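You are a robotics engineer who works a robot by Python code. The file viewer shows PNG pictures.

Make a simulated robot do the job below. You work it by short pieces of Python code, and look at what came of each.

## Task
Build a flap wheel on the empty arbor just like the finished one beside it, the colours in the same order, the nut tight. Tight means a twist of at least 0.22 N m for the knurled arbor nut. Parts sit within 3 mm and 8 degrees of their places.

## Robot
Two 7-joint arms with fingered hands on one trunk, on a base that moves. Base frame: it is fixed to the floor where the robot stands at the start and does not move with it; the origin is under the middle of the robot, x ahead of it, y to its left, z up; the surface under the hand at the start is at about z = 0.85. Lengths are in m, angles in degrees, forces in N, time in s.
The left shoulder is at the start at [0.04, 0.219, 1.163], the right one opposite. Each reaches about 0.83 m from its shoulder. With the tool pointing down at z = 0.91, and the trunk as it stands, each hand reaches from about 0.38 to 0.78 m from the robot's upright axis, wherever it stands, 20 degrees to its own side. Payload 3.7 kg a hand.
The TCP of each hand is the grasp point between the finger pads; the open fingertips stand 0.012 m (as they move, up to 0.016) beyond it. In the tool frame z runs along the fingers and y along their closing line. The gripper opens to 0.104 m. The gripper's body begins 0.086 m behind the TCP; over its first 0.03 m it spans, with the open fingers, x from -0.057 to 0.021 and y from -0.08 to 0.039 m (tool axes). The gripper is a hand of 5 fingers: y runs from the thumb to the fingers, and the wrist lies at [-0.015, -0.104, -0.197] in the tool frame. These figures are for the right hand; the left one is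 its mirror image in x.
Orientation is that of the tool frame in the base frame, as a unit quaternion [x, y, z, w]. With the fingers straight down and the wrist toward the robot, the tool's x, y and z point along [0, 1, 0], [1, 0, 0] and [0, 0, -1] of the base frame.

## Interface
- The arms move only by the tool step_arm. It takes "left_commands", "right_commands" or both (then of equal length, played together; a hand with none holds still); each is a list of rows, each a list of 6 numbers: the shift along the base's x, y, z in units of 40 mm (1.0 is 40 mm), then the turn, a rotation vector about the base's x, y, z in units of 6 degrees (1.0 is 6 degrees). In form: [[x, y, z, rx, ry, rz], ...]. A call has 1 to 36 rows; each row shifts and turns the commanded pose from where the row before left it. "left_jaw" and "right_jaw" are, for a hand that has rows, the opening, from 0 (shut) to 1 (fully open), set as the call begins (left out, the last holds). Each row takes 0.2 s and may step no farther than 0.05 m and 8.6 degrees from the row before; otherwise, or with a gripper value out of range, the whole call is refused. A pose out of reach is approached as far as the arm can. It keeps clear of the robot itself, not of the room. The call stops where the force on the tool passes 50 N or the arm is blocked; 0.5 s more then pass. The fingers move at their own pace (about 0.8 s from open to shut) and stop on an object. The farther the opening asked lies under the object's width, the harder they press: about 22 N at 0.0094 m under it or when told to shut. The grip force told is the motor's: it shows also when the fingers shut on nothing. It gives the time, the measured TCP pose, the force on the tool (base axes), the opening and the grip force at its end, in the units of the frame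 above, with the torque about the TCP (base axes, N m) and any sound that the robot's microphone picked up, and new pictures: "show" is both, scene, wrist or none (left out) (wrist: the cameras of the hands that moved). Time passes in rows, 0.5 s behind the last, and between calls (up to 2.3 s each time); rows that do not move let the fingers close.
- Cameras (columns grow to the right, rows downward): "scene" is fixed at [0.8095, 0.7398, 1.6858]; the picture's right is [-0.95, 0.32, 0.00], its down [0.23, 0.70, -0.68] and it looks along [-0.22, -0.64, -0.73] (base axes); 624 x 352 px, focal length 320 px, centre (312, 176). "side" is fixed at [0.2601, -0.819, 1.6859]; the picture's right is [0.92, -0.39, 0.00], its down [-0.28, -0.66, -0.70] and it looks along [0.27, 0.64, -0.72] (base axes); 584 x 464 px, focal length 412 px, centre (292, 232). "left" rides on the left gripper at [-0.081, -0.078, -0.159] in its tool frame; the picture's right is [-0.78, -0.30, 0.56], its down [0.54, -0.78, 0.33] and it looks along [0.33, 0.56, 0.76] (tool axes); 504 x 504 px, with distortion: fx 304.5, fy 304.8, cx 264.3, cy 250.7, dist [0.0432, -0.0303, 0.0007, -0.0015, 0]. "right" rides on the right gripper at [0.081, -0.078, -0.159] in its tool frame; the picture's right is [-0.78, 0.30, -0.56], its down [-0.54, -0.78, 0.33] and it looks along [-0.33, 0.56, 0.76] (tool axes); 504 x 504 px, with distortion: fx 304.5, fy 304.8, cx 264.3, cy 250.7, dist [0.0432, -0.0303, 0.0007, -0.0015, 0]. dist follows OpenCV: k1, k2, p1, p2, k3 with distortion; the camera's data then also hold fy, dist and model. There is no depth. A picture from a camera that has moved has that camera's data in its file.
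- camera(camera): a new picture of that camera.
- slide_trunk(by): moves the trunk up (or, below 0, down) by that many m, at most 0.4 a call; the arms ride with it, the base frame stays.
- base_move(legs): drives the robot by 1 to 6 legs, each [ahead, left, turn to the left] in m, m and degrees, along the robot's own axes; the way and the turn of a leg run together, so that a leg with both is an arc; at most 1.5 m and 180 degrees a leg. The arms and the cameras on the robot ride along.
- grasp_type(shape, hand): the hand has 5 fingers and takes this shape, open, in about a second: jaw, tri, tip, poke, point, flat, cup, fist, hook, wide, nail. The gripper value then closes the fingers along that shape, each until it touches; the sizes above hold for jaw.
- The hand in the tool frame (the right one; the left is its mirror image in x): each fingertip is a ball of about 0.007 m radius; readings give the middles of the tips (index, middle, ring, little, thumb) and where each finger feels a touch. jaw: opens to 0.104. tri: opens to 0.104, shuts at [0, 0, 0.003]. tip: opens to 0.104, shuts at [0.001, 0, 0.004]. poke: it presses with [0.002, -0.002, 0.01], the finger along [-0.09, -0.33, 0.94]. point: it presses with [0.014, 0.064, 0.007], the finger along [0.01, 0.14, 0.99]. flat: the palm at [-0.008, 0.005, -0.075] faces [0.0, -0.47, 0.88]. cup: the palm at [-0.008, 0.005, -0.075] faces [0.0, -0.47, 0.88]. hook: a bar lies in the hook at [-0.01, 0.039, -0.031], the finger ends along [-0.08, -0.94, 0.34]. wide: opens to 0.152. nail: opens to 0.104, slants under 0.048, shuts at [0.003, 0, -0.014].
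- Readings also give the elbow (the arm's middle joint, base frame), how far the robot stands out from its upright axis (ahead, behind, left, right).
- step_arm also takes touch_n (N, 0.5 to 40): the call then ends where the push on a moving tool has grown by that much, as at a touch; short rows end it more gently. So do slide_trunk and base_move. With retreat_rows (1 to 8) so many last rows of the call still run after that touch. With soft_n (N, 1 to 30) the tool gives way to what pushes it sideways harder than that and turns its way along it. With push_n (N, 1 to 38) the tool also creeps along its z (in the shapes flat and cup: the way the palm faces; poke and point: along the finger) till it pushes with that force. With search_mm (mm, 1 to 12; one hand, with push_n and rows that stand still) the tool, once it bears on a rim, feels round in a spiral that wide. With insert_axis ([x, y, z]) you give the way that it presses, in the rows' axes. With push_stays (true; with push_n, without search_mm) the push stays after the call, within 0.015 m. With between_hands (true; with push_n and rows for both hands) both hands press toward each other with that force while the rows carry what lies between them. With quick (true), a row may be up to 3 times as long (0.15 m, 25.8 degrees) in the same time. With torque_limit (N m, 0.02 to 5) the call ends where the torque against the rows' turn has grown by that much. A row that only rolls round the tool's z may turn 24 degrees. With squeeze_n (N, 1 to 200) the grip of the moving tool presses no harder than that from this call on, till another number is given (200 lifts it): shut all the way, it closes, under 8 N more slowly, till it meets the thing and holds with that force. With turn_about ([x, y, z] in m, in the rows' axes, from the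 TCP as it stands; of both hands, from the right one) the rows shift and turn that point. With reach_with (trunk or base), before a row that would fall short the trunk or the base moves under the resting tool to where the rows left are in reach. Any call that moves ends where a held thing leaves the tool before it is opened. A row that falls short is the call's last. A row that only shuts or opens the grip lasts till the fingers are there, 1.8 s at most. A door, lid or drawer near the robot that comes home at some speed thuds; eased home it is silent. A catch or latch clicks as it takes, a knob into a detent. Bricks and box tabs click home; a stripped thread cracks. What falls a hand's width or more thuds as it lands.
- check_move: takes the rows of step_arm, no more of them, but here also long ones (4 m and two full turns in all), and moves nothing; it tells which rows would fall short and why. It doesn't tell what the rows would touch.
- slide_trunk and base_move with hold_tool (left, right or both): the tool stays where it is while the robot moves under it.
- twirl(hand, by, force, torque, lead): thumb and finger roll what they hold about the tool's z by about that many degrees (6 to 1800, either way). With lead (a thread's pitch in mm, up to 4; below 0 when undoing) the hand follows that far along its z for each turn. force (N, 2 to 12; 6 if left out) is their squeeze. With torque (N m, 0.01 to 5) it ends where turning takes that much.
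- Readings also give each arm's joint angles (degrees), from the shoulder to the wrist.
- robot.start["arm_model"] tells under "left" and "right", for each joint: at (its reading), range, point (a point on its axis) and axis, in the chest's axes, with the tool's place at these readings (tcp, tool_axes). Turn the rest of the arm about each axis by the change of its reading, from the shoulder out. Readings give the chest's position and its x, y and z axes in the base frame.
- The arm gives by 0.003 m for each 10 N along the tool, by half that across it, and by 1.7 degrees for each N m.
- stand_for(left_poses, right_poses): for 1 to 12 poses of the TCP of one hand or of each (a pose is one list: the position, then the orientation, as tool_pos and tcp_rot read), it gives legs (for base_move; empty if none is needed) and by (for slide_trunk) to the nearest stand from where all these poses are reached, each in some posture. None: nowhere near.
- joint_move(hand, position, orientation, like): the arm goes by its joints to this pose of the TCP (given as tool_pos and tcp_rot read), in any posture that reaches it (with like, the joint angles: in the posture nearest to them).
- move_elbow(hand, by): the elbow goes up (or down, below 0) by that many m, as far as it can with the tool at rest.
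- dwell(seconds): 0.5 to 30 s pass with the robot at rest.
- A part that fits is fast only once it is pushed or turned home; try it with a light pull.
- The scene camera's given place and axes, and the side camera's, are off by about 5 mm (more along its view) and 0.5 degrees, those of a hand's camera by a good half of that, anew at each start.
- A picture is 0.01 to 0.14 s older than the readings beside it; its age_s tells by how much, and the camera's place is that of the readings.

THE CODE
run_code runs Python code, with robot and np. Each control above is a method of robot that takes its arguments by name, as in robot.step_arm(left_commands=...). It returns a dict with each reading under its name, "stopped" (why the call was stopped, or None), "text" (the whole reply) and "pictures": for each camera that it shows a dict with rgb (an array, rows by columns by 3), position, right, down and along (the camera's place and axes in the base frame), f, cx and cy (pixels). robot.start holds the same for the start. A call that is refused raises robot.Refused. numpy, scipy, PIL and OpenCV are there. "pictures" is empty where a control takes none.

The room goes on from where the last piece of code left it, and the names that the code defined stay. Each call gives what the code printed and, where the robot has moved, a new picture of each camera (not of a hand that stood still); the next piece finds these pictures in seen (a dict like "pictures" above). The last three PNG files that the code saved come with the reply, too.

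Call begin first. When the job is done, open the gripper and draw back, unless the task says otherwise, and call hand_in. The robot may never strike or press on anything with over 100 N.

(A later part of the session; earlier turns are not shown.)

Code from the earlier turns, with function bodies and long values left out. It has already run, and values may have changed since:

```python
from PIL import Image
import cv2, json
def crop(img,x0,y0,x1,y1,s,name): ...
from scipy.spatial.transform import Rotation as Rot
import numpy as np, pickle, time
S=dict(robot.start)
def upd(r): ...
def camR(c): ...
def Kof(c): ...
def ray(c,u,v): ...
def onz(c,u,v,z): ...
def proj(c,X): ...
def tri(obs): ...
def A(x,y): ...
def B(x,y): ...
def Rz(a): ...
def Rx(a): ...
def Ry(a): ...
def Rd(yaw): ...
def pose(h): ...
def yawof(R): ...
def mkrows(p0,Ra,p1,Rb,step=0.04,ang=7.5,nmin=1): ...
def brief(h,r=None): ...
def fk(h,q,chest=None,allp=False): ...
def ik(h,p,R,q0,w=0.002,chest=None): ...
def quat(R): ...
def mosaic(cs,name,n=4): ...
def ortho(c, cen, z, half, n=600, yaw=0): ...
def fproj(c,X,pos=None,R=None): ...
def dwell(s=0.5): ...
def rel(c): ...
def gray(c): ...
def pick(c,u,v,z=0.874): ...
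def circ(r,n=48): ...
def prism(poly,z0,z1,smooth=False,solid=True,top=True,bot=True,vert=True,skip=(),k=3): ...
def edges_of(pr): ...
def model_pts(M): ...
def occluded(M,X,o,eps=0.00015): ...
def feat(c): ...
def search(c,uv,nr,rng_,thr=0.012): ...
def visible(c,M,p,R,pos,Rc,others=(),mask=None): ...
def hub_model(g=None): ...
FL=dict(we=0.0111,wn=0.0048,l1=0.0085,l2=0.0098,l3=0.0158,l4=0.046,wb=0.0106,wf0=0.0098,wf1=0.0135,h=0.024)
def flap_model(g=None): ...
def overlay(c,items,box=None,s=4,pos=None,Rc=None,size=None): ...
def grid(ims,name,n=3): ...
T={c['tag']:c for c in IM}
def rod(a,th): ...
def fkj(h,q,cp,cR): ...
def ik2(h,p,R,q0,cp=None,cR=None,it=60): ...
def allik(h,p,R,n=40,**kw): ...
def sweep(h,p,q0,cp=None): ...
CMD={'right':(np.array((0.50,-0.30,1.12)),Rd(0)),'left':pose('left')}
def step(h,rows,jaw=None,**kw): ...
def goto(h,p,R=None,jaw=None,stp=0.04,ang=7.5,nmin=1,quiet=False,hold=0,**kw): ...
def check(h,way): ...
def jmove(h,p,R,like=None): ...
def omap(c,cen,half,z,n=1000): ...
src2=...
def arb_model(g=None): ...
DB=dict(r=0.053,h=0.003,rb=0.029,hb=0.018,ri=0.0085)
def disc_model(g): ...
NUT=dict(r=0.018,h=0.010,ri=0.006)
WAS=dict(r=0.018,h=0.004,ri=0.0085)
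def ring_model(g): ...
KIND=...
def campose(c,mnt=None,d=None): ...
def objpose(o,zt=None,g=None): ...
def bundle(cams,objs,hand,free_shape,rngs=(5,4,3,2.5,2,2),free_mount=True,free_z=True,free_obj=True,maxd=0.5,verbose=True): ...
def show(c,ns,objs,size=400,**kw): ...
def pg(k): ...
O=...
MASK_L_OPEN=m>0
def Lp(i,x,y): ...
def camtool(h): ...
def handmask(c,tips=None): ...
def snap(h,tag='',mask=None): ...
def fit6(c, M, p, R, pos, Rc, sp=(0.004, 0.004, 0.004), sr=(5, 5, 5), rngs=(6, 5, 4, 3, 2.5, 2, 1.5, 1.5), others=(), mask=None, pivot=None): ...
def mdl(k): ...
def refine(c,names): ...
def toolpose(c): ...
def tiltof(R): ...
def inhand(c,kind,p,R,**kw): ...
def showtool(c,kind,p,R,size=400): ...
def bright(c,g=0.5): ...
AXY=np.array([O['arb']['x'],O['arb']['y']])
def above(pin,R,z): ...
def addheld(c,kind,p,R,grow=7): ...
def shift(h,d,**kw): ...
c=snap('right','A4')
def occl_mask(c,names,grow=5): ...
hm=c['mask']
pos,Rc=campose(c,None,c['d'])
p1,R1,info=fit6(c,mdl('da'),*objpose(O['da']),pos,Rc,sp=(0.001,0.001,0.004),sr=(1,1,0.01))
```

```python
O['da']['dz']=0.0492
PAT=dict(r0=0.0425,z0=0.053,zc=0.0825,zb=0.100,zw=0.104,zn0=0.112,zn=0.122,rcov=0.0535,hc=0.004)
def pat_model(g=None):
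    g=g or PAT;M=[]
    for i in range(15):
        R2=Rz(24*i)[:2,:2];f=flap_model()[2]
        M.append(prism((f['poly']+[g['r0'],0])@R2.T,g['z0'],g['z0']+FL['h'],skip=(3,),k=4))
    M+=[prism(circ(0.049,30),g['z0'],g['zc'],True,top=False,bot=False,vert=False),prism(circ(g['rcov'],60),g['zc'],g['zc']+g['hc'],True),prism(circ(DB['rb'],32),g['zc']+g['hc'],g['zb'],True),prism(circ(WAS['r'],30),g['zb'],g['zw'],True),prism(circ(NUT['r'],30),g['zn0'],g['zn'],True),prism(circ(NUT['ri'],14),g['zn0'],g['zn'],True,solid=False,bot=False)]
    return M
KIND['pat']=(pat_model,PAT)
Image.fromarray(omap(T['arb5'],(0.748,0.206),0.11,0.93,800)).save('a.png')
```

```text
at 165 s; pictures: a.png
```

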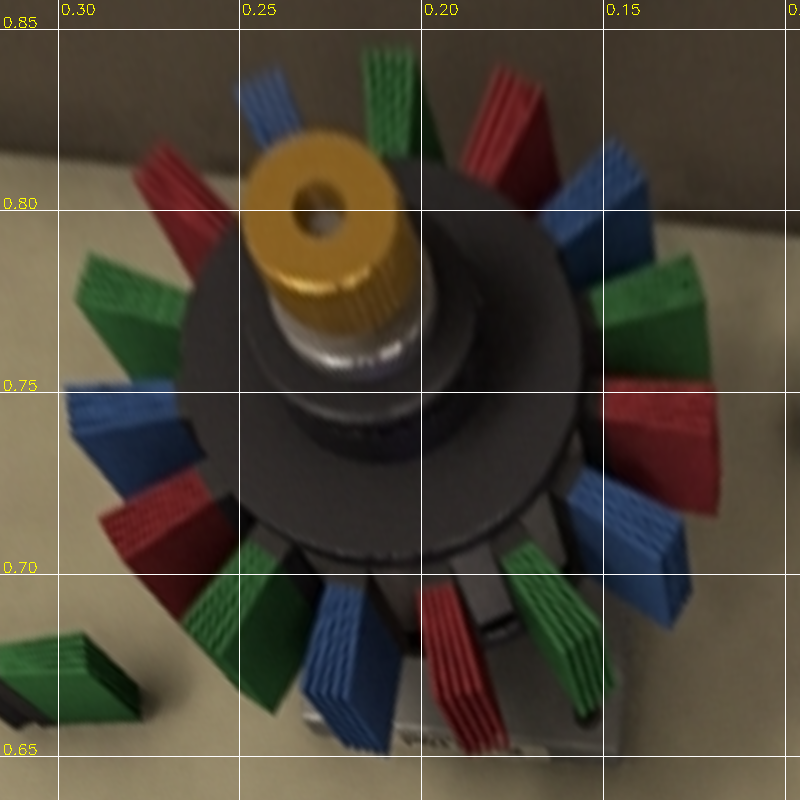

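```python
O['pat']=dict(kind='pat',x=0.749,y=0.206,yaw=0.0)
import copy
bsrc=src2[src2.index('def bundle'):src2.index('def show')].replace("o['kind'] in('hub','flap','arb')","o['kind'] in('hub','flap','arb','pat')");exec(bsrc)
for hand,cs,others in(('right',[T[k] for k in('arb5','A3','arb2','arb1')],['R4','nut','db']),('left',[T[k] for k in('model1','l5','small2','mid','low1','L2','L4','L1')],['db','nut','G4','R4'])):
    for c in cs:
        if c['tag']=='low1': c['mask']=MASK_L_OPEN
    sd_=bundle(cs,{n:O[n] for n in ['pat']+others},hand,{'pat':['r0','z0','zc','zb','zw','zn0','zn','rcov']},rngs=(5,4,4,3,2.5,2,2),free_mount=False,free_z=False,free_obj=['pat'],maxd=0.5)
    print(O['pat'],{a:float(round(b*1000,1)) for a,b in PAT.items()})
grid([show(T[k],['pat'],O,size=600) for k in('arb5','A3','low1','small2')],'a.png',2)
```

```text
it 0 n 1968 med 0.781
it 6 n 1933 med 0.213
{'kind': 'pat', 'x': np.float64(0.7488355670384018), 'y': np.float64(0.20501192050632724), 'yaw': np.float64(-0.17090722697983485)} {'r0': 42.3, 'z0': 56.3, 'zc': 86.2, 'zb': 103.1, 'zw': 108.6, 'zn0': 109.1, 'zn': 125.6, 'rcov': 52.8, 'hc': 4.0}
it 0 n 5989 med 0.438
it 6 n 5829 med 0.331
{'kind': 'pat', 'x': np.float64(0.7492708180103013), 'y': np.float64(0.20521666160564667), 'yaw': np.float64(-0.21980449997647167)} {'r0': 42.4, 'z0': 56.2, 'zc': 86.0, 'zb': 102.7, 'zw': 108.1, 'zn0': 110.1, 'zn': 126.0, 'rcov': 53.0, 'hc': 4.0}
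at 165 s; pictures: a.png
```

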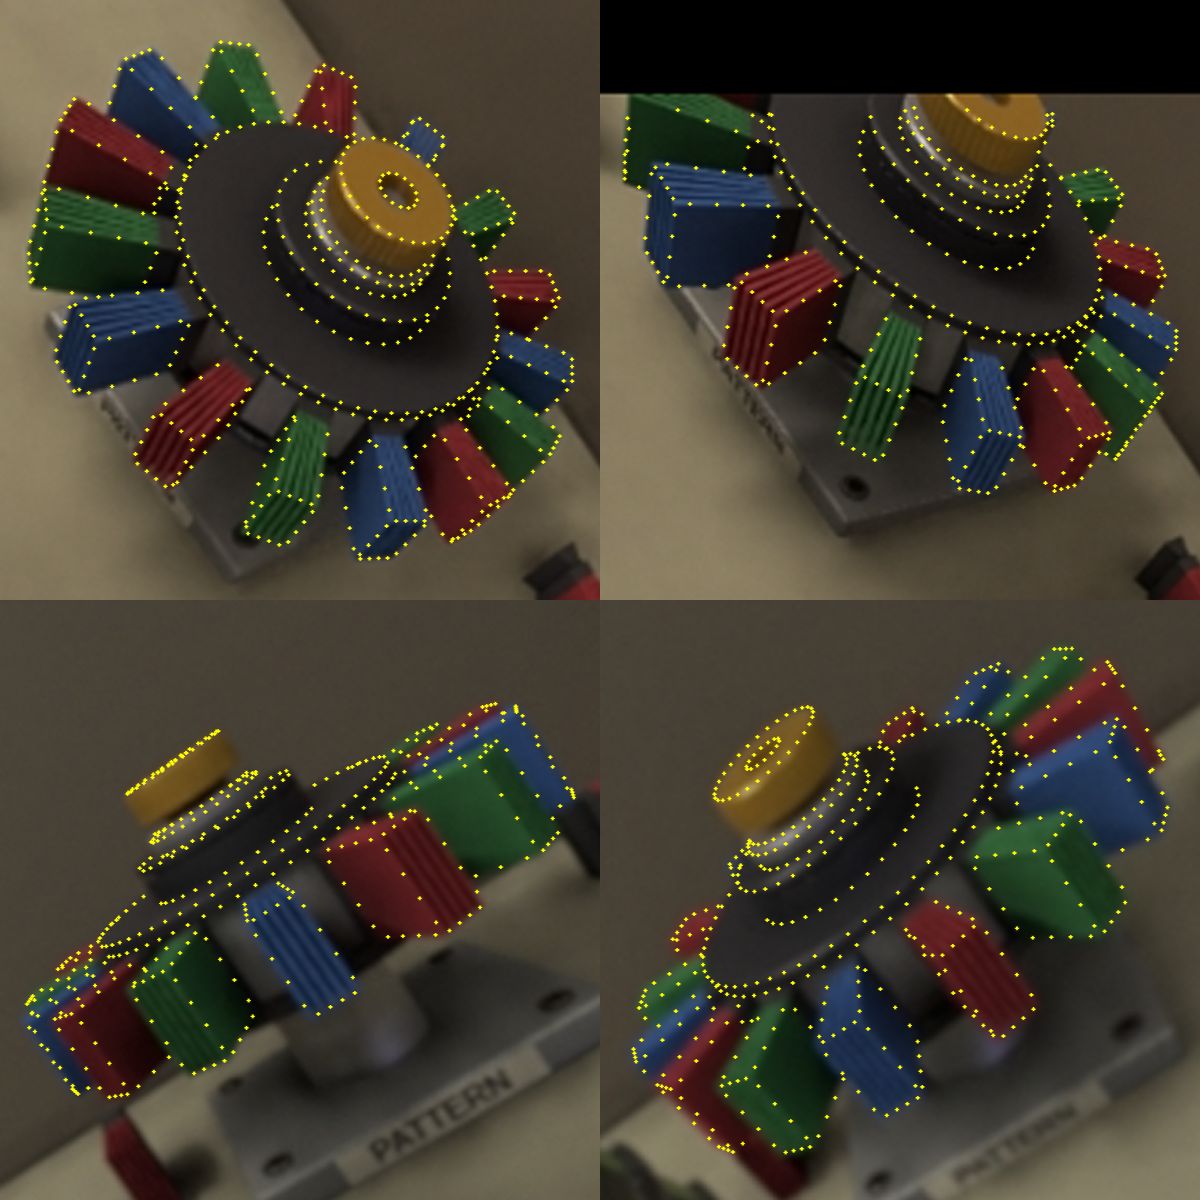

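```python
a=O['hub'];RH=Rd(10);pH=np.array([a['x'],a['y'],0.8925])-RH@np.array([0,0.0006,0])
print(check('right',[(pH+[0,0,0.08],RH),(pH,RH)])['text'])
goto('right',pH+[0,0,0.09],RH,jaw=0.62,hold=1)
goto('right',pH+[0,0,0.022],RH,stp=0.02,hold=2)
c=snap('right','H1');print(refine(c,['hub','Y2','R2','R1','Y3'])*1000);pt,Rt=toolpose(c);print(pt,CMD['right'][0])
Image.fromarray(show(c,['hub'],O,size=800)).save('a.png')
```

```text
every row is in reach
right fingertips at the last pose, as now bent (base frame): [[0.511, -0.38, 0.888], [0.514, -0.397, 0.889], [0.478, -0.42, 0.948], [0.479, -0.431, 0.954], [0.446, -0.4, 0.889]]
right t 167.1 p [ 0.4791 -0.3959  0.9831] yaw 10.1 tilt 0.3 F [-0.2, 0.2, -0.6] M [0.0, -0.01, 0.0] w 0.065 gf 0.1 stop None
right t 168.4 p [ 0.48   -0.3944  0.9155] yaw 10.1 tilt 0.3 F [-0.1, 0.1, 0.4] M [0.0, -0.01, 0.0] w 0.065 gf 0.0 stop None
[ 1.5751 -0.7548  0.1022 -0.3493 -0.3819  0.0579]
[ 0.48   -0.3937  0.9139] [ 0.4803 -0.3947  0.9145]
at 168 s; pictures: scene, right, side, a.png
```

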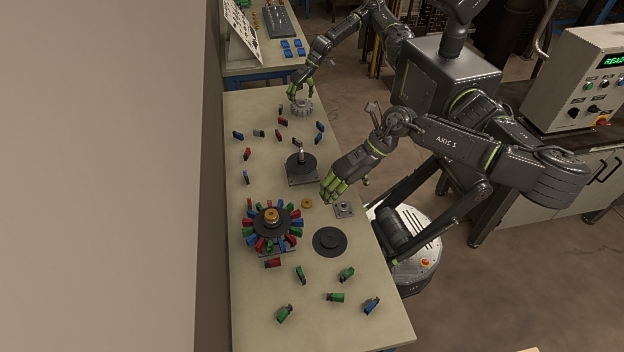

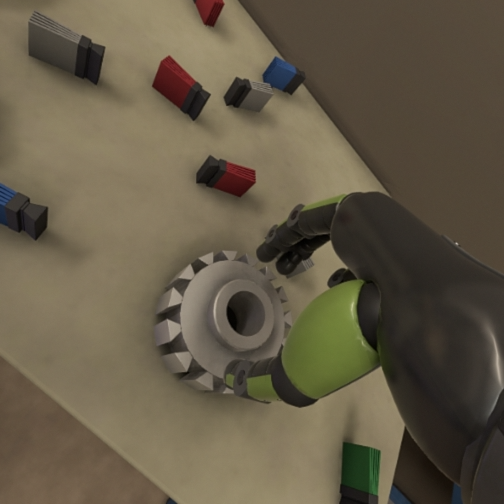

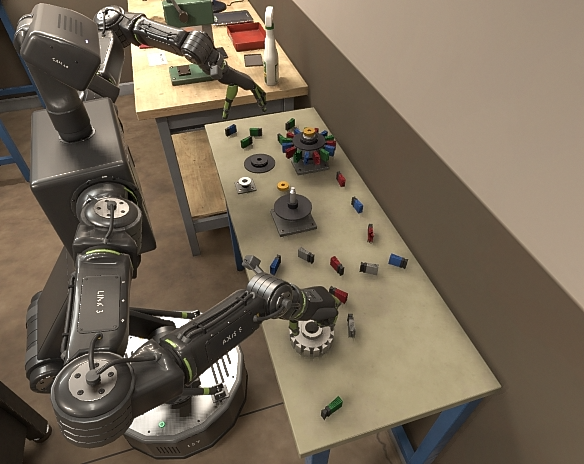

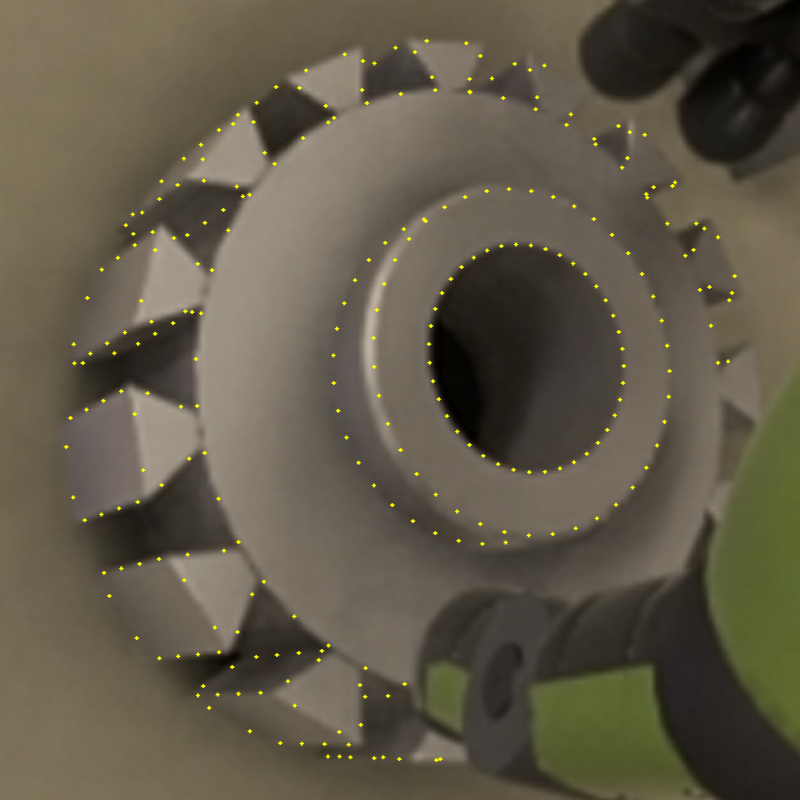

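```python
shift('right',(0.0003,-0.0006,0),quiet=True)
xy=CMD['right'][0][:2].copy()
r=goto('right',np.r_[xy,0.888],RH,stp=0.002,touch_n=2.5);print(S.get('right_touch'))
zt=S['right_tool_pos'][2]
goto('right',np.r_[xy,zt+0.0006],RH)
r=step('right',[[0]*6]*3,jaw=0.0,squeeze_n=18);brief('right');print(S['right_fingertips'],S.get('right_touch'))
pt,Rt=CMD['right'];po,Ro=objpose(O['hub']);pin,Rin=Rt.T@(po-pt),Rt.T@Ro
shift('right',(0,0,0.012),stp=0.003,hold=3);print(S['right_mean force'],S.get('right_touch'))
c=snap('right','H2');p1,R1,info=inhand(c,'hub',pin,Rin,sr=(3,3,3),rngs=(4,3,3,2,2,1.5));print(pin,p1,R1[:,2],info)
Image.fromarray(showtool(c,'hub',p1,R1,800)).save('a.png')
```

```text
right t 172.1 p [ 0.48   -0.3949  0.8911] yaw 10.1 tilt 0.3 F [-0.2, 0.3, 1.0] M [0.01, -0.02, 0.01] w 0.0651 gf 0.0 stop stopped in row 14 (right hand): the force on the tool changed by as much as was asked; the commanded pose now lies on the row's line, as far along as the tool got
[None, [-0.0119, 0.0391, 0.0123], None, None, None]
right t 172.7 p [ 0.4815 -0.396   0.8924] yaw 10.0 tilt 0.3 F [0.0, 0.2, 1.4] M [0.0, -0.05, 0.02] w 0.0661 gf 0.1 stop None
right t 174.9 p [ 0.4801 -0.3949  0.8931] yaw 10.0 tilt 0.4 F [-0.7, -0.4, -0.5] M [0.03, -0.08, -0.05] w 0.0384 gf 17.7 stop None
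[[0.0099, 0.026, 0.0053], [-0.0085, 0.0289, 0.0039], [-0.0237, -0.0077, -0.0641], [-0.0363, -0.0071, -0.0691], [0.0005, -0.0271, 0.0034]] [[0.0076, 0.0227, 0.0048], [-0.0085, 0.0243, 0.0036], None, None, [-0.0003, -0.0214, 0.0038]]
right t 176.6 p [ 0.482  -0.3961  0.9043] yaw 10.1 tilt 0.5 F [0.1, 0.4, -3.9] M [0.0, 0.0, 0.02] w 0.0379 gf 17.9 stop None
[-0.08, 0.12, -5.01] [[0.0077, 0.023, 0.0037], [-0.0078, 0.024, 0.0029], None, None, [0.0004, -0.0222, 0.0034]]
[0.0006 0.0004 0.0122] [-0.0005  0.0004  0.0128] [-0.0036  0.0029 -1.    ] {'n': 237, 'med': 0.14, 'inl': 0.91, 'sd': array([0.0001, 0.0001, 0.0002, 0.0029, 0.0031, 0.0016])}
at 177 s; pictures: scene, right, side, a.png
```

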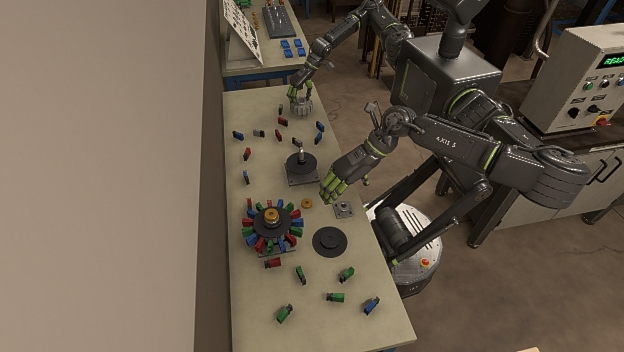

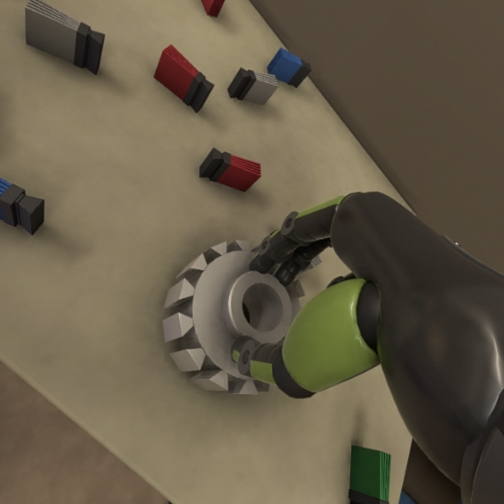

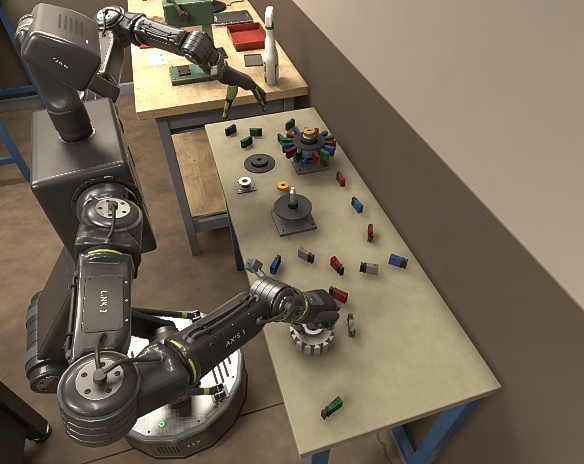

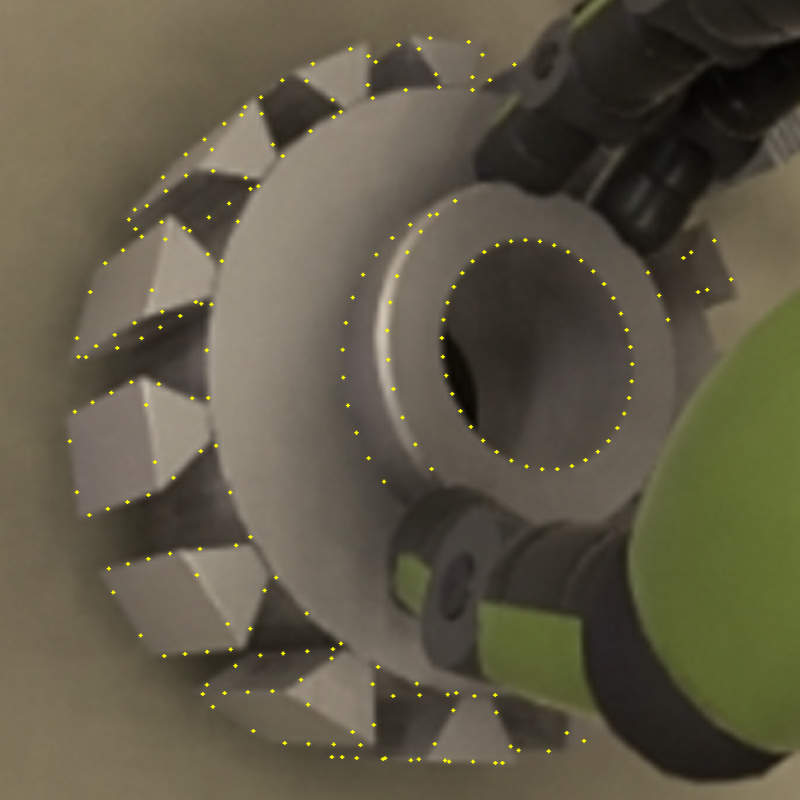

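```python
pinH,RinH=p1.copy(),R1.copy()
def yaw_of_obj(R): return np.degrees(np.arctan2(R[1,0],R[0,0]))
y0=yaw_of_obj(Rd(0)@RinH);yw=-0.2+24-y0;print(y0,yw);RH2=Rd(yw)
shift('right',(0,0,0.13),stp=0.02)
goto('right',above(pinH,RH2,1.02),RH2,stp=0.025,ang=4,hold=1)
c=snap('right','H3');p1,R1,info=inhand(c,'hub',pinH,RinH,sr=(3,3,3),rngs=(4,3,3,2,2,1.5));print(p1,R1[:,2],info);pinH,RinH=p1,R1
goto('right',above(pinH,RH2,0.96),RH2,stp=0.004,touch_n=4,hold=2)
c=snap('right','H4');addheld(c,'hub',pinH,RinH);c['mask']|=occl_mask(c,['da'])
print(refine(c,['arb','B4','R4','Y1','R3','nut','pat','R1','Y3'])*1000);pt,Rt=toolpose(c);print(pt+Rt@pinH,AXY,Rt[:,2],CMD['right'][0],pt)
```

```text
-5.526234988101617 29.326234988101618
right t 178.3 p [ 0.4828 -0.3944  0.9953] yaw 10.1 tilt 0.3 F [-0.8, 0.1, 0.2] M [-0.02, 0.0, -0.02] w 0.0115 gf 0.1 stop stopped in row 7 (right hand): the held thing left the tool; the commanded pose is now the measured one
right t 183.0 p [ 0.5912 -0.0277  1.0322] yaw 29.2 tilt 0.3 F [-0.5, 0.2, 0.0] M [0.02, -0.04, -0.02] w 0.0 gf 17.5 stop None
[-0.0006 -0.0014  0.0095] [-0.0062 -0.0298 -0.9995] {'n': 210, 'med': 0.76, 'inl': 0.07, 'sd': array([0.0004, 0.0005, 0.001 , 0.013 , 0.0127, 0.0112])}
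right t 186.4 p [ 0.592  -0.0271  0.9827] yaw 29.1 tilt 0.3 F [0.3, -0.7, 2.1] M [0.0, 0.01, 0.0] w 0.0 gf 18.0 stop stopped in row 15 (right hand): the force on the tool changed by as much as was asked; the commanded pose now lies on the row's line, as far along as the tool got
[ 0.0944 -0.3556  0.2671  0.7167 -0.0431  0.7667]
[ 0.5914 -0.0276  0.9725] [ 0.5924 -0.029 ] [-0.0016 -0.0042 -1.    ] [ 0.592  -0.0271  0.9827] [ 0.5924 -0.0264  0.9819]
at 186 s; pictures: scene, right, side
```

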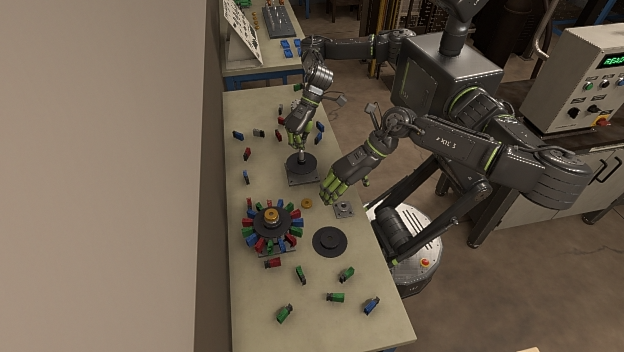

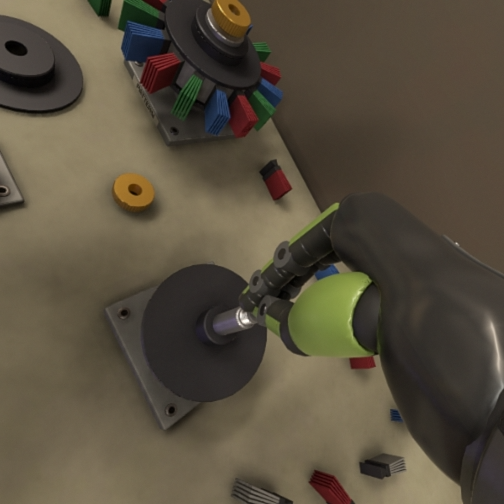

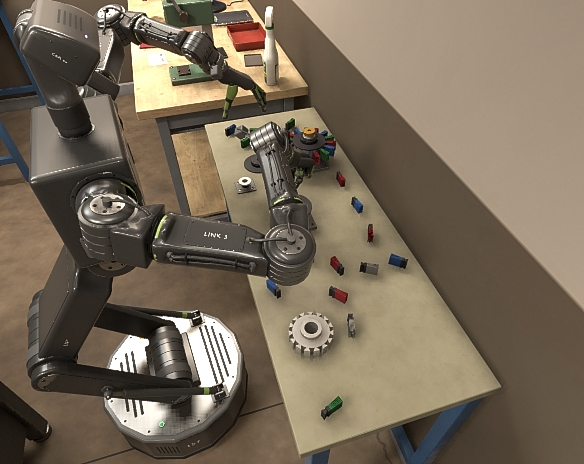

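```python
class Stop(Exception): pass
_step0=step
def step(h,rows,jaw=None,**kw):
    r=_step0(h,rows,jaw,**kw)
    for l in r['text'].split('\n'):
        if 'sound' in l or 'heard' in l: print('  SOUND:',l)
    st=r['stopped']
    if st and not(('touch_n' in kw or 'torque_limit' in kw or 'search_mm' in kw) and 'left the tool' not in st):
        brief(h);raise Stop(st)
    return r
shift('right',(0,0,0.04),jaw=0.0)
goto('right',(0.53,-0.44,0.99),Rd(15),jaw=1.0,hold=2)
c=snap('right','H5');refine(c,['Y2','R2','R1','Y3','G1','B3'])
pos,Rc=campose(c,None,c['d'])
best=None
for dy in(-8,0,8):
    o=dict(O['hub']);o['yaw']+=dy
    p1,R1,info=fit6(c,mdl('hub'),*objpose(o),pos,Rc,sp=(0.01,0.01,0.001),sr=(0.5,0.5,15),rngs=(10,8,6,4,3,2,2,1.5));print(p1,yaw_of_obj(R1),info['inl'])
    if best is None or info['inl']>best[2]: best=(p1,R1,info['inl'])
O['hub'].update(x=best[0][0],y=best[0][1],yaw=yaw_of_obj(best[1]))
Image.fromarray(show(c,['hub','Y2','R2','R1','Y3','G1','B3'],O,size=900,box=(0,0,504,504))).save('a.png')
```

```text
right t 187.1 p [ 0.5905 -0.0265  1.0218] yaw 29.1 tilt 0.2 F [-0.8, 0.9, 0.4] M [-0.01, 0.02, 0.0] w 0.0 gf 18.2 stop None
right t 190.6 p [ 0.5299 -0.4384  0.9891] yaw 15.3 tilt 0.1 F [-0.6, -0.6, -0.3] M [0.02, 0.06, 0.01] w 0.103 gf 0.1 stop None
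[ 0.4789 -0.3947  0.8802] -3.1039644537700757 0.62
[ 0.4789 -0.3948  0.8799] 7.269906081759224 0.92
[ 0.4789 -0.3947  0.8801] 10.000262076321373 0.64
at 191 s; pictures: scene, right, side, a.png
```

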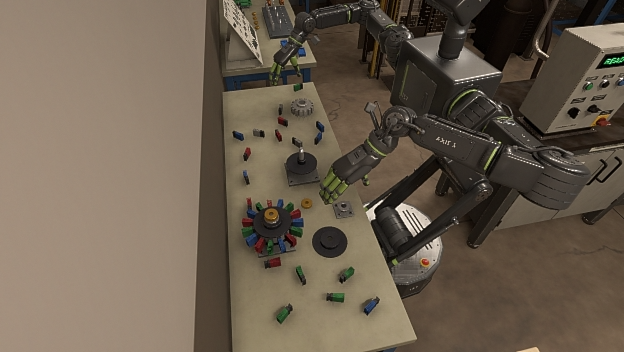

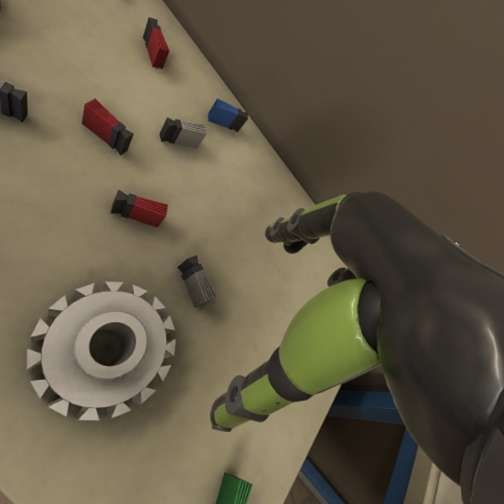

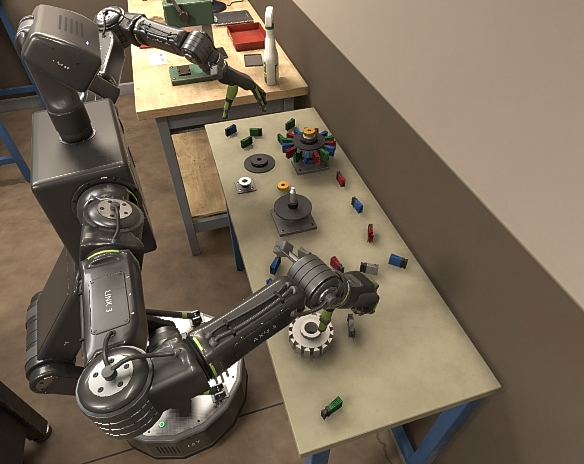

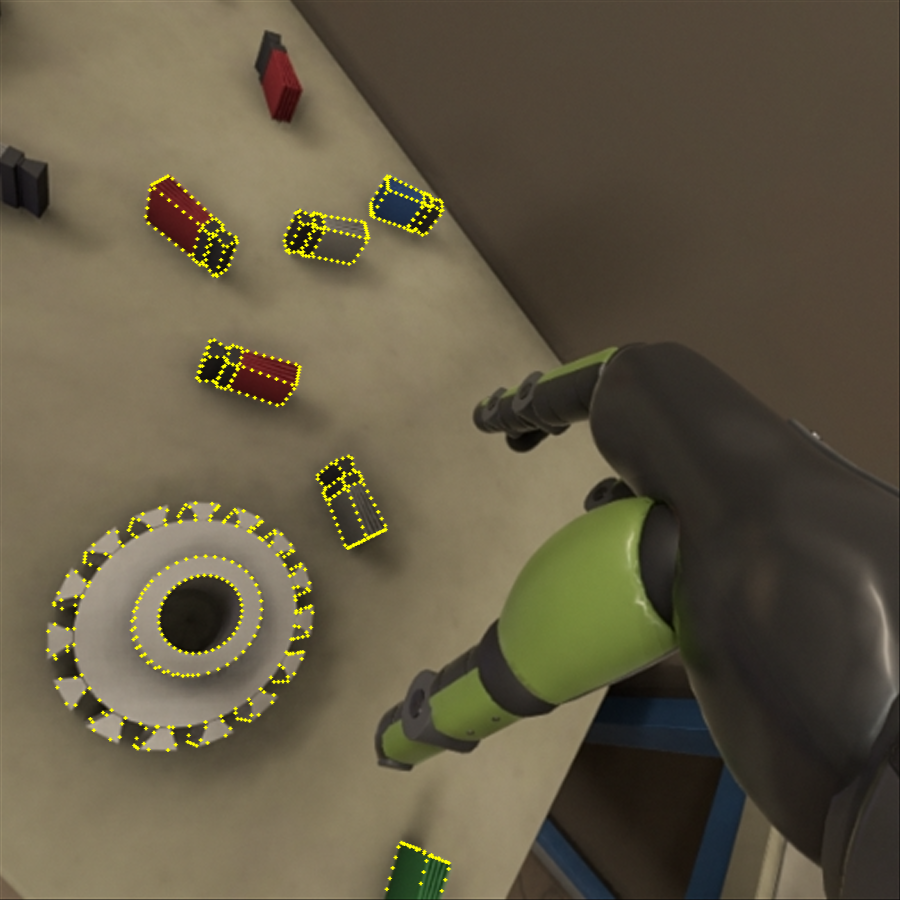

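```python
a=O['hub'];RH=Rd(a['yaw']+36);pH=np.array([a['x'],a['y'],0.8925])
goto('right',pH+[0,0,0.05],RH,jaw=1.0,hold=1)
goto('right',pH+[0,0,0.004],RH,stp=0.01,hold=2)
c=snap('right','H6');refine(c,['hub','Y2','R2','R1','Y3']);pt,Rt=toolpose(c);print(pt,CMD['right'][0],S['right_fingertips'])
tips=np.array(S['right_fingertips'])
shift('right',np.r_[pH[:2]-pt[:2],0]+RH@np.array([0,0.0002,0]),quiet=True)
r=shift('right',(0,0,-0.025),stp=0.002,touch_n=2.5);print(S.get('right_touch'))
c=snap('right','H7');crop(c['rgb'],130,180,400,470,3,'a.png')
```

```text
right t 191.8 p [ 0.4788 -0.3949  0.942 ] yaw 43.6 tilt 0.2 F [-0.4, 0.5, -0.6] M [0.0, 0.0, -0.01] w 0.103 gf 0.1 stop None
right t 193.3 p [ 0.4775 -0.3929  0.8935] yaw 43.3 tilt 0.2 F [-0.3, 1.1, 0.4] M [0.01, -0.01, 0.0] w 0.103 gf 0.0 stop None
[ 0.4785 -0.3933  0.8952] [ 0.4789 -0.3948  0.8965] [[0.009, 0.0573, 0.003], [-0.0086, 0.0598, 0.0038], [-0.0249, -0.0065, -0.0546], [-0.0368, -0.0087, -0.0622], [0.0003, -0.0596, 0.0015]]
right t 196.9 p [ 0.4795 -0.3954  0.8714] yaw 43.5 tilt 0.1 F [0.0, 0.1, 0.2] M [0.02, 0.04, -0.01] w 0.1015 gf 0.1 stop None
[[0.0077, 0.023, 0.0037], [-0.0078, 0.024, 0.0029], None, None, [0.0004, -0.0222, 0.0034]]
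at 197 s; pictures: scene, right, side, a.png
```

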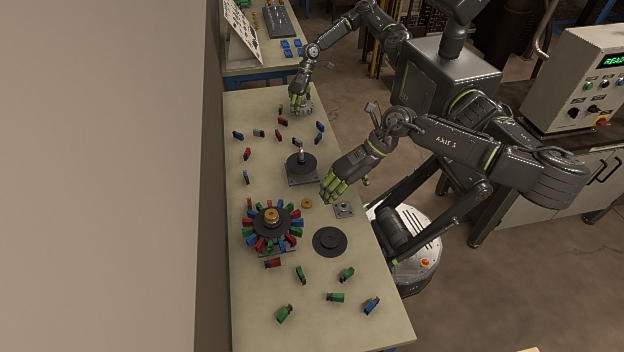

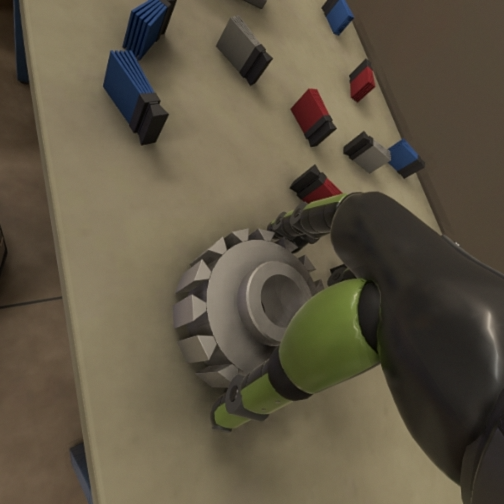

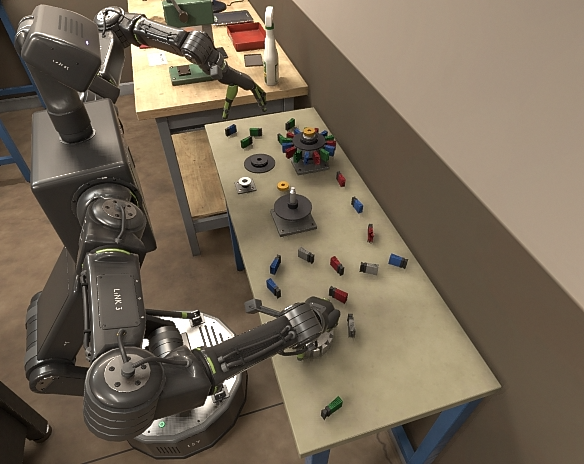

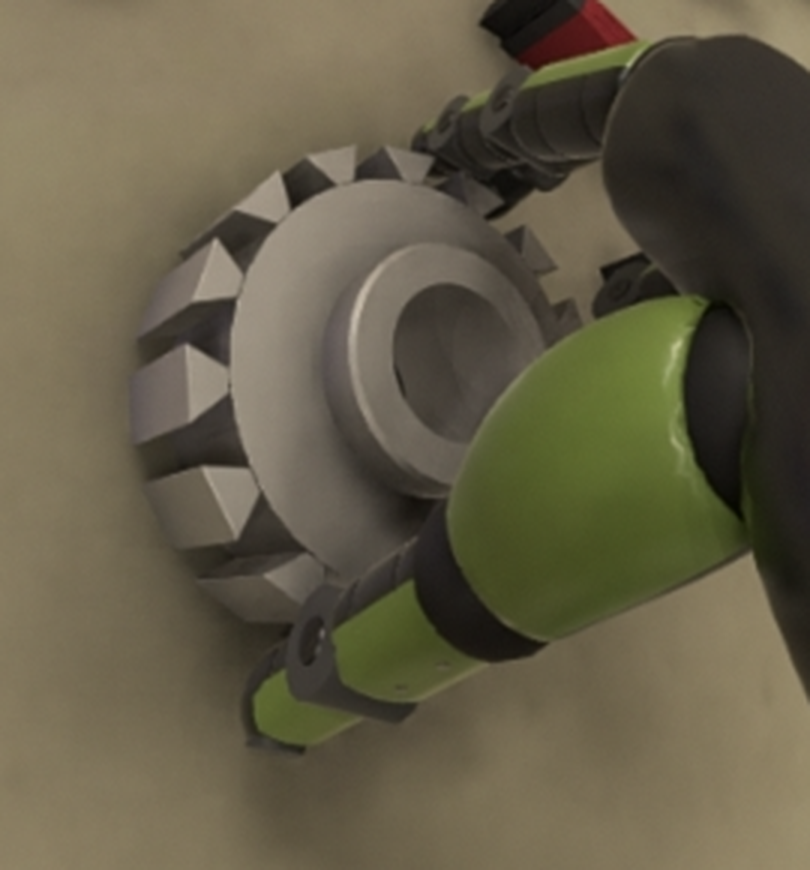

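```python
def upd(r):
    if 'left_tool_pos' in r:
        for k in('left_touch','right_touch'): S[k]=None
    for k,v in r.items():
        if k not in('pictures','text'): S[k]=v
    return r
r=step('right',[[0]*6]*3,jaw=0.0,squeeze_n=20);brief('right');print(S['right_fingertips'],S.get('right_touch'))
pt,Rt=CMD['right'];po,Ro=objpose(O['hub']);pin,Rin=Rt.T@(po-pt),Rt.T@Ro
shift('right',(0,0,0.007),stp=0.002,hold=3);print(S['right_mean force'],S.get('right_touch'))
for i in range(3):
    c=snap('right','H8');p1,R1,info=inhand(c,'hub',pin,Rin,sr=(3,3,3),rngs=(5,4,3,3,2,2,1.5));print(p1,R1[:,2],info['inl'],S['right_width'],S['right_finger_force'])
    step('right',[[0,0,0.15,0,0,0],[0,0,-0.15,0,0,0]]*4+[[0]*6]*2);print(S['right_mean force'],S.get('right_touch'))
Image.fromarray(showtool(c,'hub',p1,R1,800)).save('a.png')
```

```text
right t 198.3 p [ 0.4785 -0.3961  0.8715] yaw 43.3 tilt 0.2 F [-2.0, -1.7, 0.3] M [-0.16, 0.1, 0.02] w 0.0936 gf 20.0 stop None
[[0.0091, 0.0516, 0.0043], [-0.0083, 0.0544, 0.0038], [-0.0245, -0.0069, -0.0616], [-0.0357, -0.0066, -0.0675], [0.0001, -0.0547, 0.0031]] [[0.0092, 0.0504, -0.003], [-0.0084, 0.0502, 0.0043], None, None, [0.0008, -0.0485, -0.0064]]
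right t 199.9 p [ 0.4799 -0.3954  0.876 ] yaw 43.5 tilt 0.2 F [0.0, 0.2, -5.1] M [0.0, -0.02, -0.02] w 0.0935 gf 20.2 stop None
[0.0, -0.1, -5.02] [[0.0089, 0.0508, -0.0024], [-0.0066, 0.0504, 0.004], None, None, [0.0009, -0.0498, -0.0052]]
[-0.0002  0.0005 -0.0075] [-0.0168 -0.0067 -0.9998] 0.89 0.0935 20.2
[-0.28, 0.53, -4.98] [[0.0086, 0.0503, -0.0017], [-0.0069, 0.0497, 0.0043], None, None, [0.0007, -0.0487, -0.0055]]
[-0.0003  0.0004 -0.0077] [-0.0192 -0.0007 -0.9998] 0.92 0.0925 20.7
[0.11, -0.19, -4.86] [[0.009, 0.05, -0.0011], [-0.0086, 0.0497, 0.0035], None, None, [-0.0002, -0.0498, -0.0055]]
[-0.0005  0.0001 -0.0075] [-0.0176 -0.0028 -0.9998] 0.9 0.0932 20.2
[0.06, -0.01, -4.81] [[0.0086, 0.0503, -0.0007], [-0.0078, 0.0497, 0.0045], None, None, [0.0008, -0.0496, -0.0055]]
at 207 s; pictures: scene, right, side, a.png
```

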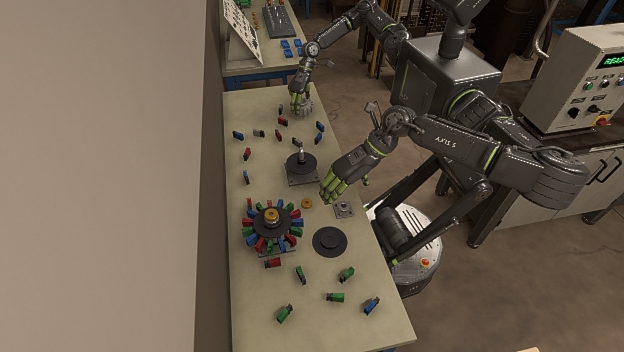

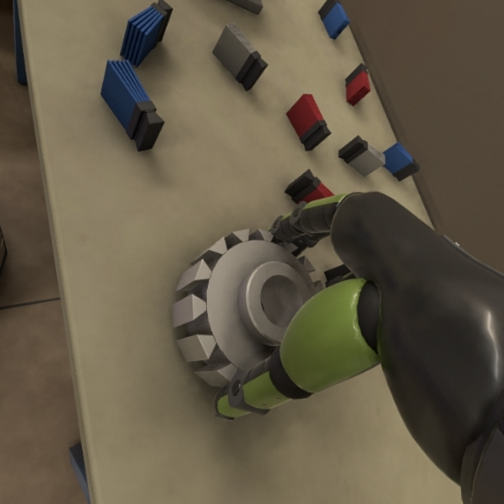

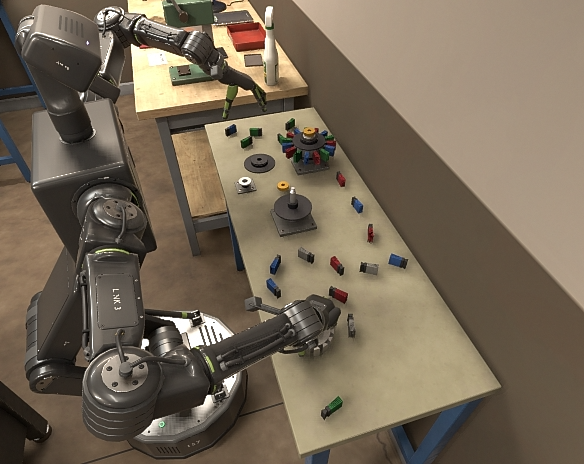

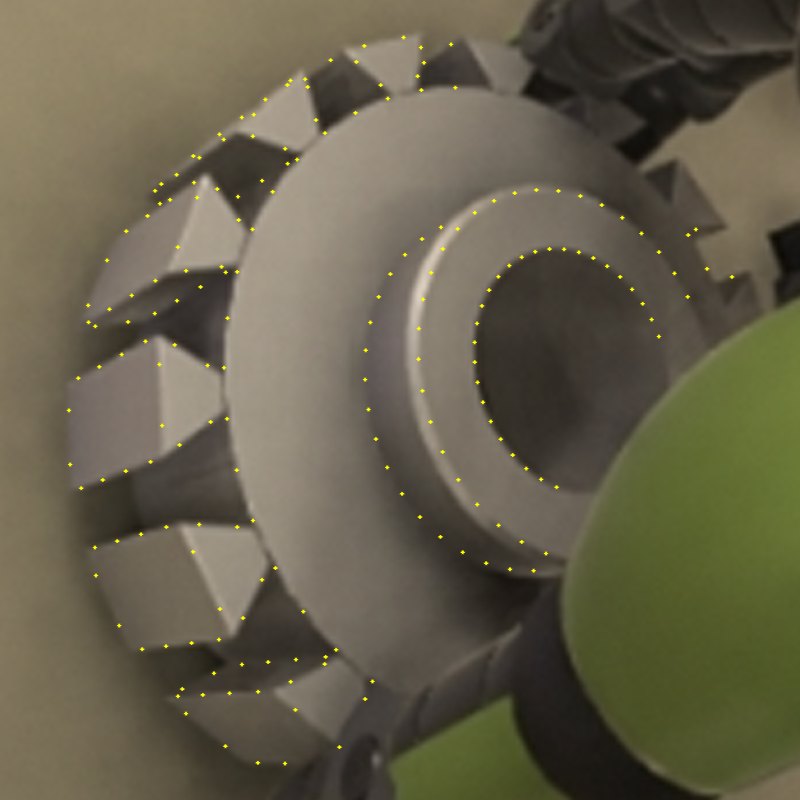

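```python
def ease(h,p,R=None,n=12,jaw=None,hold=0,quiet=False,**kw):
    p0,Ra=CMD[h];R=Ra if R is None else R
    d=np.array(p)-p0; rv=Rot.from_matrix(R@Ra.T).as_rotvec(degrees=True)
    n=int(max(n,np.ceil(np.linalg.norm(d)/0.045*1.6),np.ceil(np.linalg.norm(rv)/8*1.6)))
    w=np.sin((np.arange(n)+0.5)/n*np.pi);w/=w.sum()
    rows=[list(d*k/0.04)+list(rv*k/6) for k in w]+[[0]*6]*hold
    for i in range(0,len(rows),36):
        r=step(h,rows[i:i+36],jaw,**kw)
        if r['stopped']: break
    if not quiet: brief(h)
    return r
pinH,RinH=p1.copy(),R1.copy()
ease('right',CMD['right'][0]+[0,0,0.06],n=12,hold=1)
c=snap('right','H9');p1,R1,info=inhand(c,'hub',pinH,RinH,sr=(3,3,3),rngs=(4,3,3,2,2,1.5));print(p1,R1[:,2],info['inl']);assert info['inl']>0.7 and p1[2]<-0.005
y0=yaw_of_obj(Rd(0)@R1);yw=-0.2-y0
while yw<20: yw+=24
while yw>44: yw-=24
print(y0,yw);RH2=Rd(yw)
ease('right',(0.55,-0.16,1.015),RH2,n=26)
ease('right',above(p1,RH2,1.012),RH2,n=14,hold=1)
c=snap('right','H10');p1,R1,info=inhand(c,'hub',p1,R1,sr=(3,3,3),rngs=(4,3,3,2,2,1.5));print(p1,R1[:,2],info['inl']);pinH,RinH=p1,R1
```

```text
right t 209.3 p [ 0.4811 -0.396   0.9378] yaw 43.3 tilt 0.3 F [-0.2, 0.8, -4.8] M [0.03, 0.03, 0.0] w 0.0938 gf 20.3 stop None
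[-0.0003 -0.0003 -0.0071] [-0.0219  0.0004 -0.9998] 0.9
-37.173970702143414 36.97397070214341
right t 215.5 p [ 0.5491 -0.1584  1.0146] yaw 37.0 tilt 0.1 F [0.8, 0.3, -5.2] M [-0.02, 0.04, -0.02] w 0.0937 gf 19.9 stop None
right t 219.3 p [ 0.592  -0.0279  1.0036] yaw 37.0 tilt 0.1 F [-0.6, -0.6, -5.9] M [-0.03, 0.01, -0.02] w 0.0938 gf 19.7 stop None
[-0.0003 -0.0003 -0.0068] [-0.0071  0.0017 -1.    ] 0.87
at 219 s; pictures: scene, right, side
```

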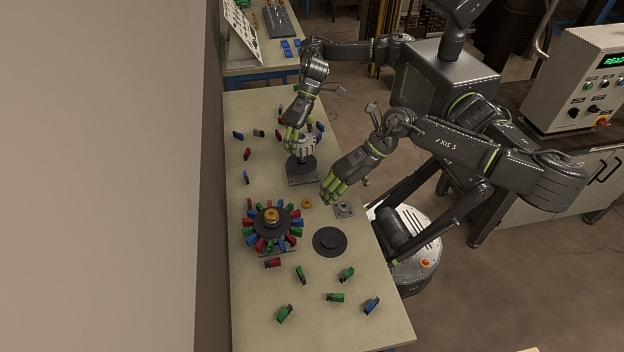

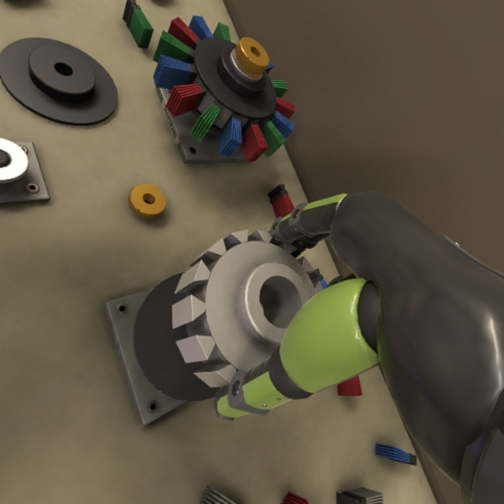

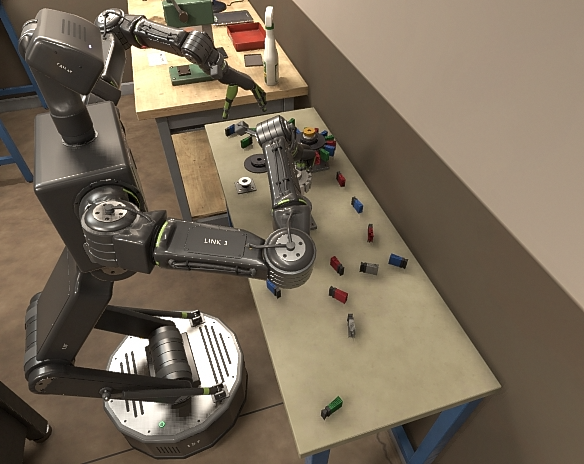

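```python
r=goto('right',above(pinH,RH2,0.959),RH2,stp=0.004,touch_n=3,hold=2);assert not r['stopped']
c=snap('right','H11');p1,R1,info=inhand(c,'hub',pinH,RinH,sr=(3,3,3),rngs=(4,3,3,2,2,1.5));print(p1,R1[:,2],info['inl']);pinH,RinH=p1,R1
addheld(c,'hub',pinH,RinH);c['mask']|=occl_mask(c,['da'])
print(refine(c,['arb','B4','R4','Y1','R3','nut','pat','R1','Y3'])*1000);pt,Rt=toolpose(c);pb=pt+Rt@(pinH+RinH@np.array([0,0,-0.029]));print(pb,AXY)
shift('right',np.r_[np.array([0.5926,-0.029])-pb[:2],0],hold=1)
r=shift('right',(0,0,-0.030),stp=0.002,touch_n=5);dwell(0.5);print(S['right_mean force'],S['right_tool_pos'][2]-pinH[2])
```

```text
right t 222.7 p [ 0.5925 -0.0278  0.9516] yaw 37.0 tilt 0.1 F [0.2, 0.4, -4.9] M [-0.01, -0.01, -0.03] w 0.0938 gf 19.6 stop None
[-0.0003 -0.0004 -0.0067] [-0.0083  0.0013 -1.    ] 0.87
[-0.0786  0.332  -1.2096  0.8324  0.1392 -0.3391]
[ 0.5921 -0.028   0.928 ] [ 0.5924 -0.029 ]
right t 223.2 p [ 0.592  -0.0295  0.9506] yaw 37.0 tilt 0.1 F [-0.6, 0.1, -4.6] M [0.01, 0.0, 0.03] w 0.0938 gf 20.2 stop None
right t 226.6 p [ 0.592  -0.029   0.9293] yaw 37.0 tilt 0.2 F [-0.2, -0.3, -2.4] M [-0.01, 0.03, 0.01] w 0.0937 gf 19.8 stop stopped in row 14 (right hand): the force on the tool changed by as much as was asked; the commanded pose now lies on the row's line, as far along as the tool got
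[0.07, 0.17, -1.94] 0.9360093584161165
at 227 s; pictures: scene, right, side
```

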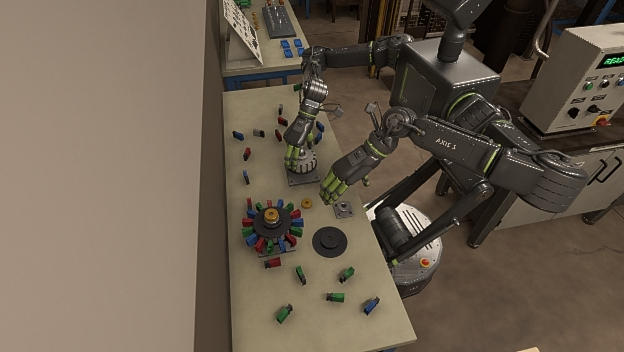

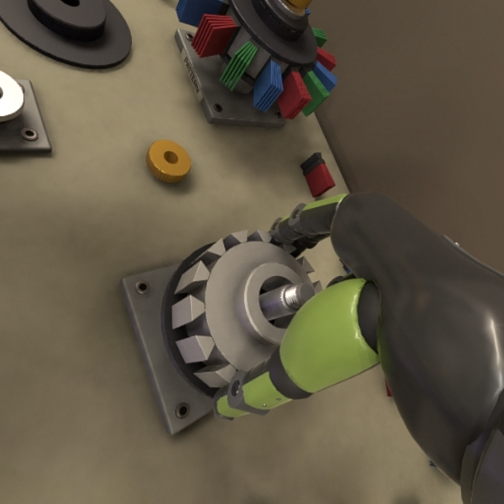

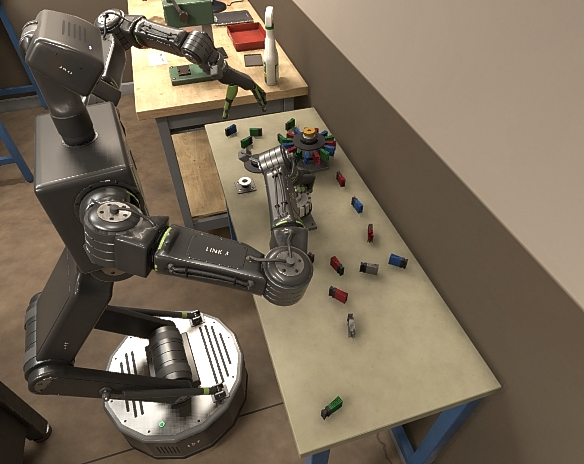

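```python
step('right',[[0]*6]*3,jaw=1.0)
shift('right',(0,0,0.07),stp=0.008,touch_n=6)
O['hub'].update(x=AXY[0],y=AXY[1],yaw=-0.2,dz=0.0563,freez=True)
cs=[]
for p,R in(((0.60,-0.10,1.0),Rd(20)),((0.64,-0.08,1.01),Rd(-15))):
    goto('right',p,R,hold=2);c=snap('right','H12');cs.append(c)
    hm=c['mask'];c['mask']=hm|occl_mask(c,['da','hub']);refine(c,['arb','B4','R4','Y1','R3','nut','B2','R1','pat']);c['mask']=hm
    pos,Rc=campose(c,None,c['d']);p1,R1,info=fit6(c,mdl('hub'),*objpose(O['hub']),pos,Rc,sp=(0.001,0.001,0.003),sr=(1,1,5),others=[(mdl('arb'),)+objpose(O['arb'])]);print(p1,R1[:,2],yaw_of_obj(R1),info)
Image.fromarray(overlay(c,[(mdl('hub'),p1,R1)],pos=pos,Rc=Rc,size=800)).save('a.png')
```

```text
right t 236.2 p [ 0.5935 -0.0295  0.9989] yaw 37.0 tilt 0.1 F [0.2, 0.6, 0.0] M [-0.02, -0.02, 0.02] w 0.0969 gf 0.1 stop None
right t 237.4 p [ 0.6012 -0.1007  0.9986] yaw 20.2 tilt 0.1 F [-0.4, 0.4, -0.1] M [-0.01, 0.0, 0.01] w 0.0969 gf 0.1 stop None
[ 0.5918 -0.0301  0.9356] [ 0.0047 -0.0013  1.    ] 0.05136409838646462 {'n': 344, 'med': 0.17, 'inl': 0.87, 'sd': array([0.0001, 0.    , 0.0002, 0.0028, 0.0028, 0.0012])}
right t 239.8 p [ 0.6405 -0.0803  1.0103] yaw -14.9 tilt 0.5 F [0.6, -0.1, -0.6] M [0.01, 0.01, 0.0] w 0.0969 gf 0.2 stop None
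[ 0.5918 -0.0297  0.9361] [ 0.0021 -0.0032  1.    ] -0.02327870248883492 {'n': 335, 'med': 0.15, 'inl': 0.87, 'sd': array([0.    , 0.    , 0.0002, 0.0028, 0.0027, 0.001 ])}
at 240 s; pictures: scene, right, side, a.png
```

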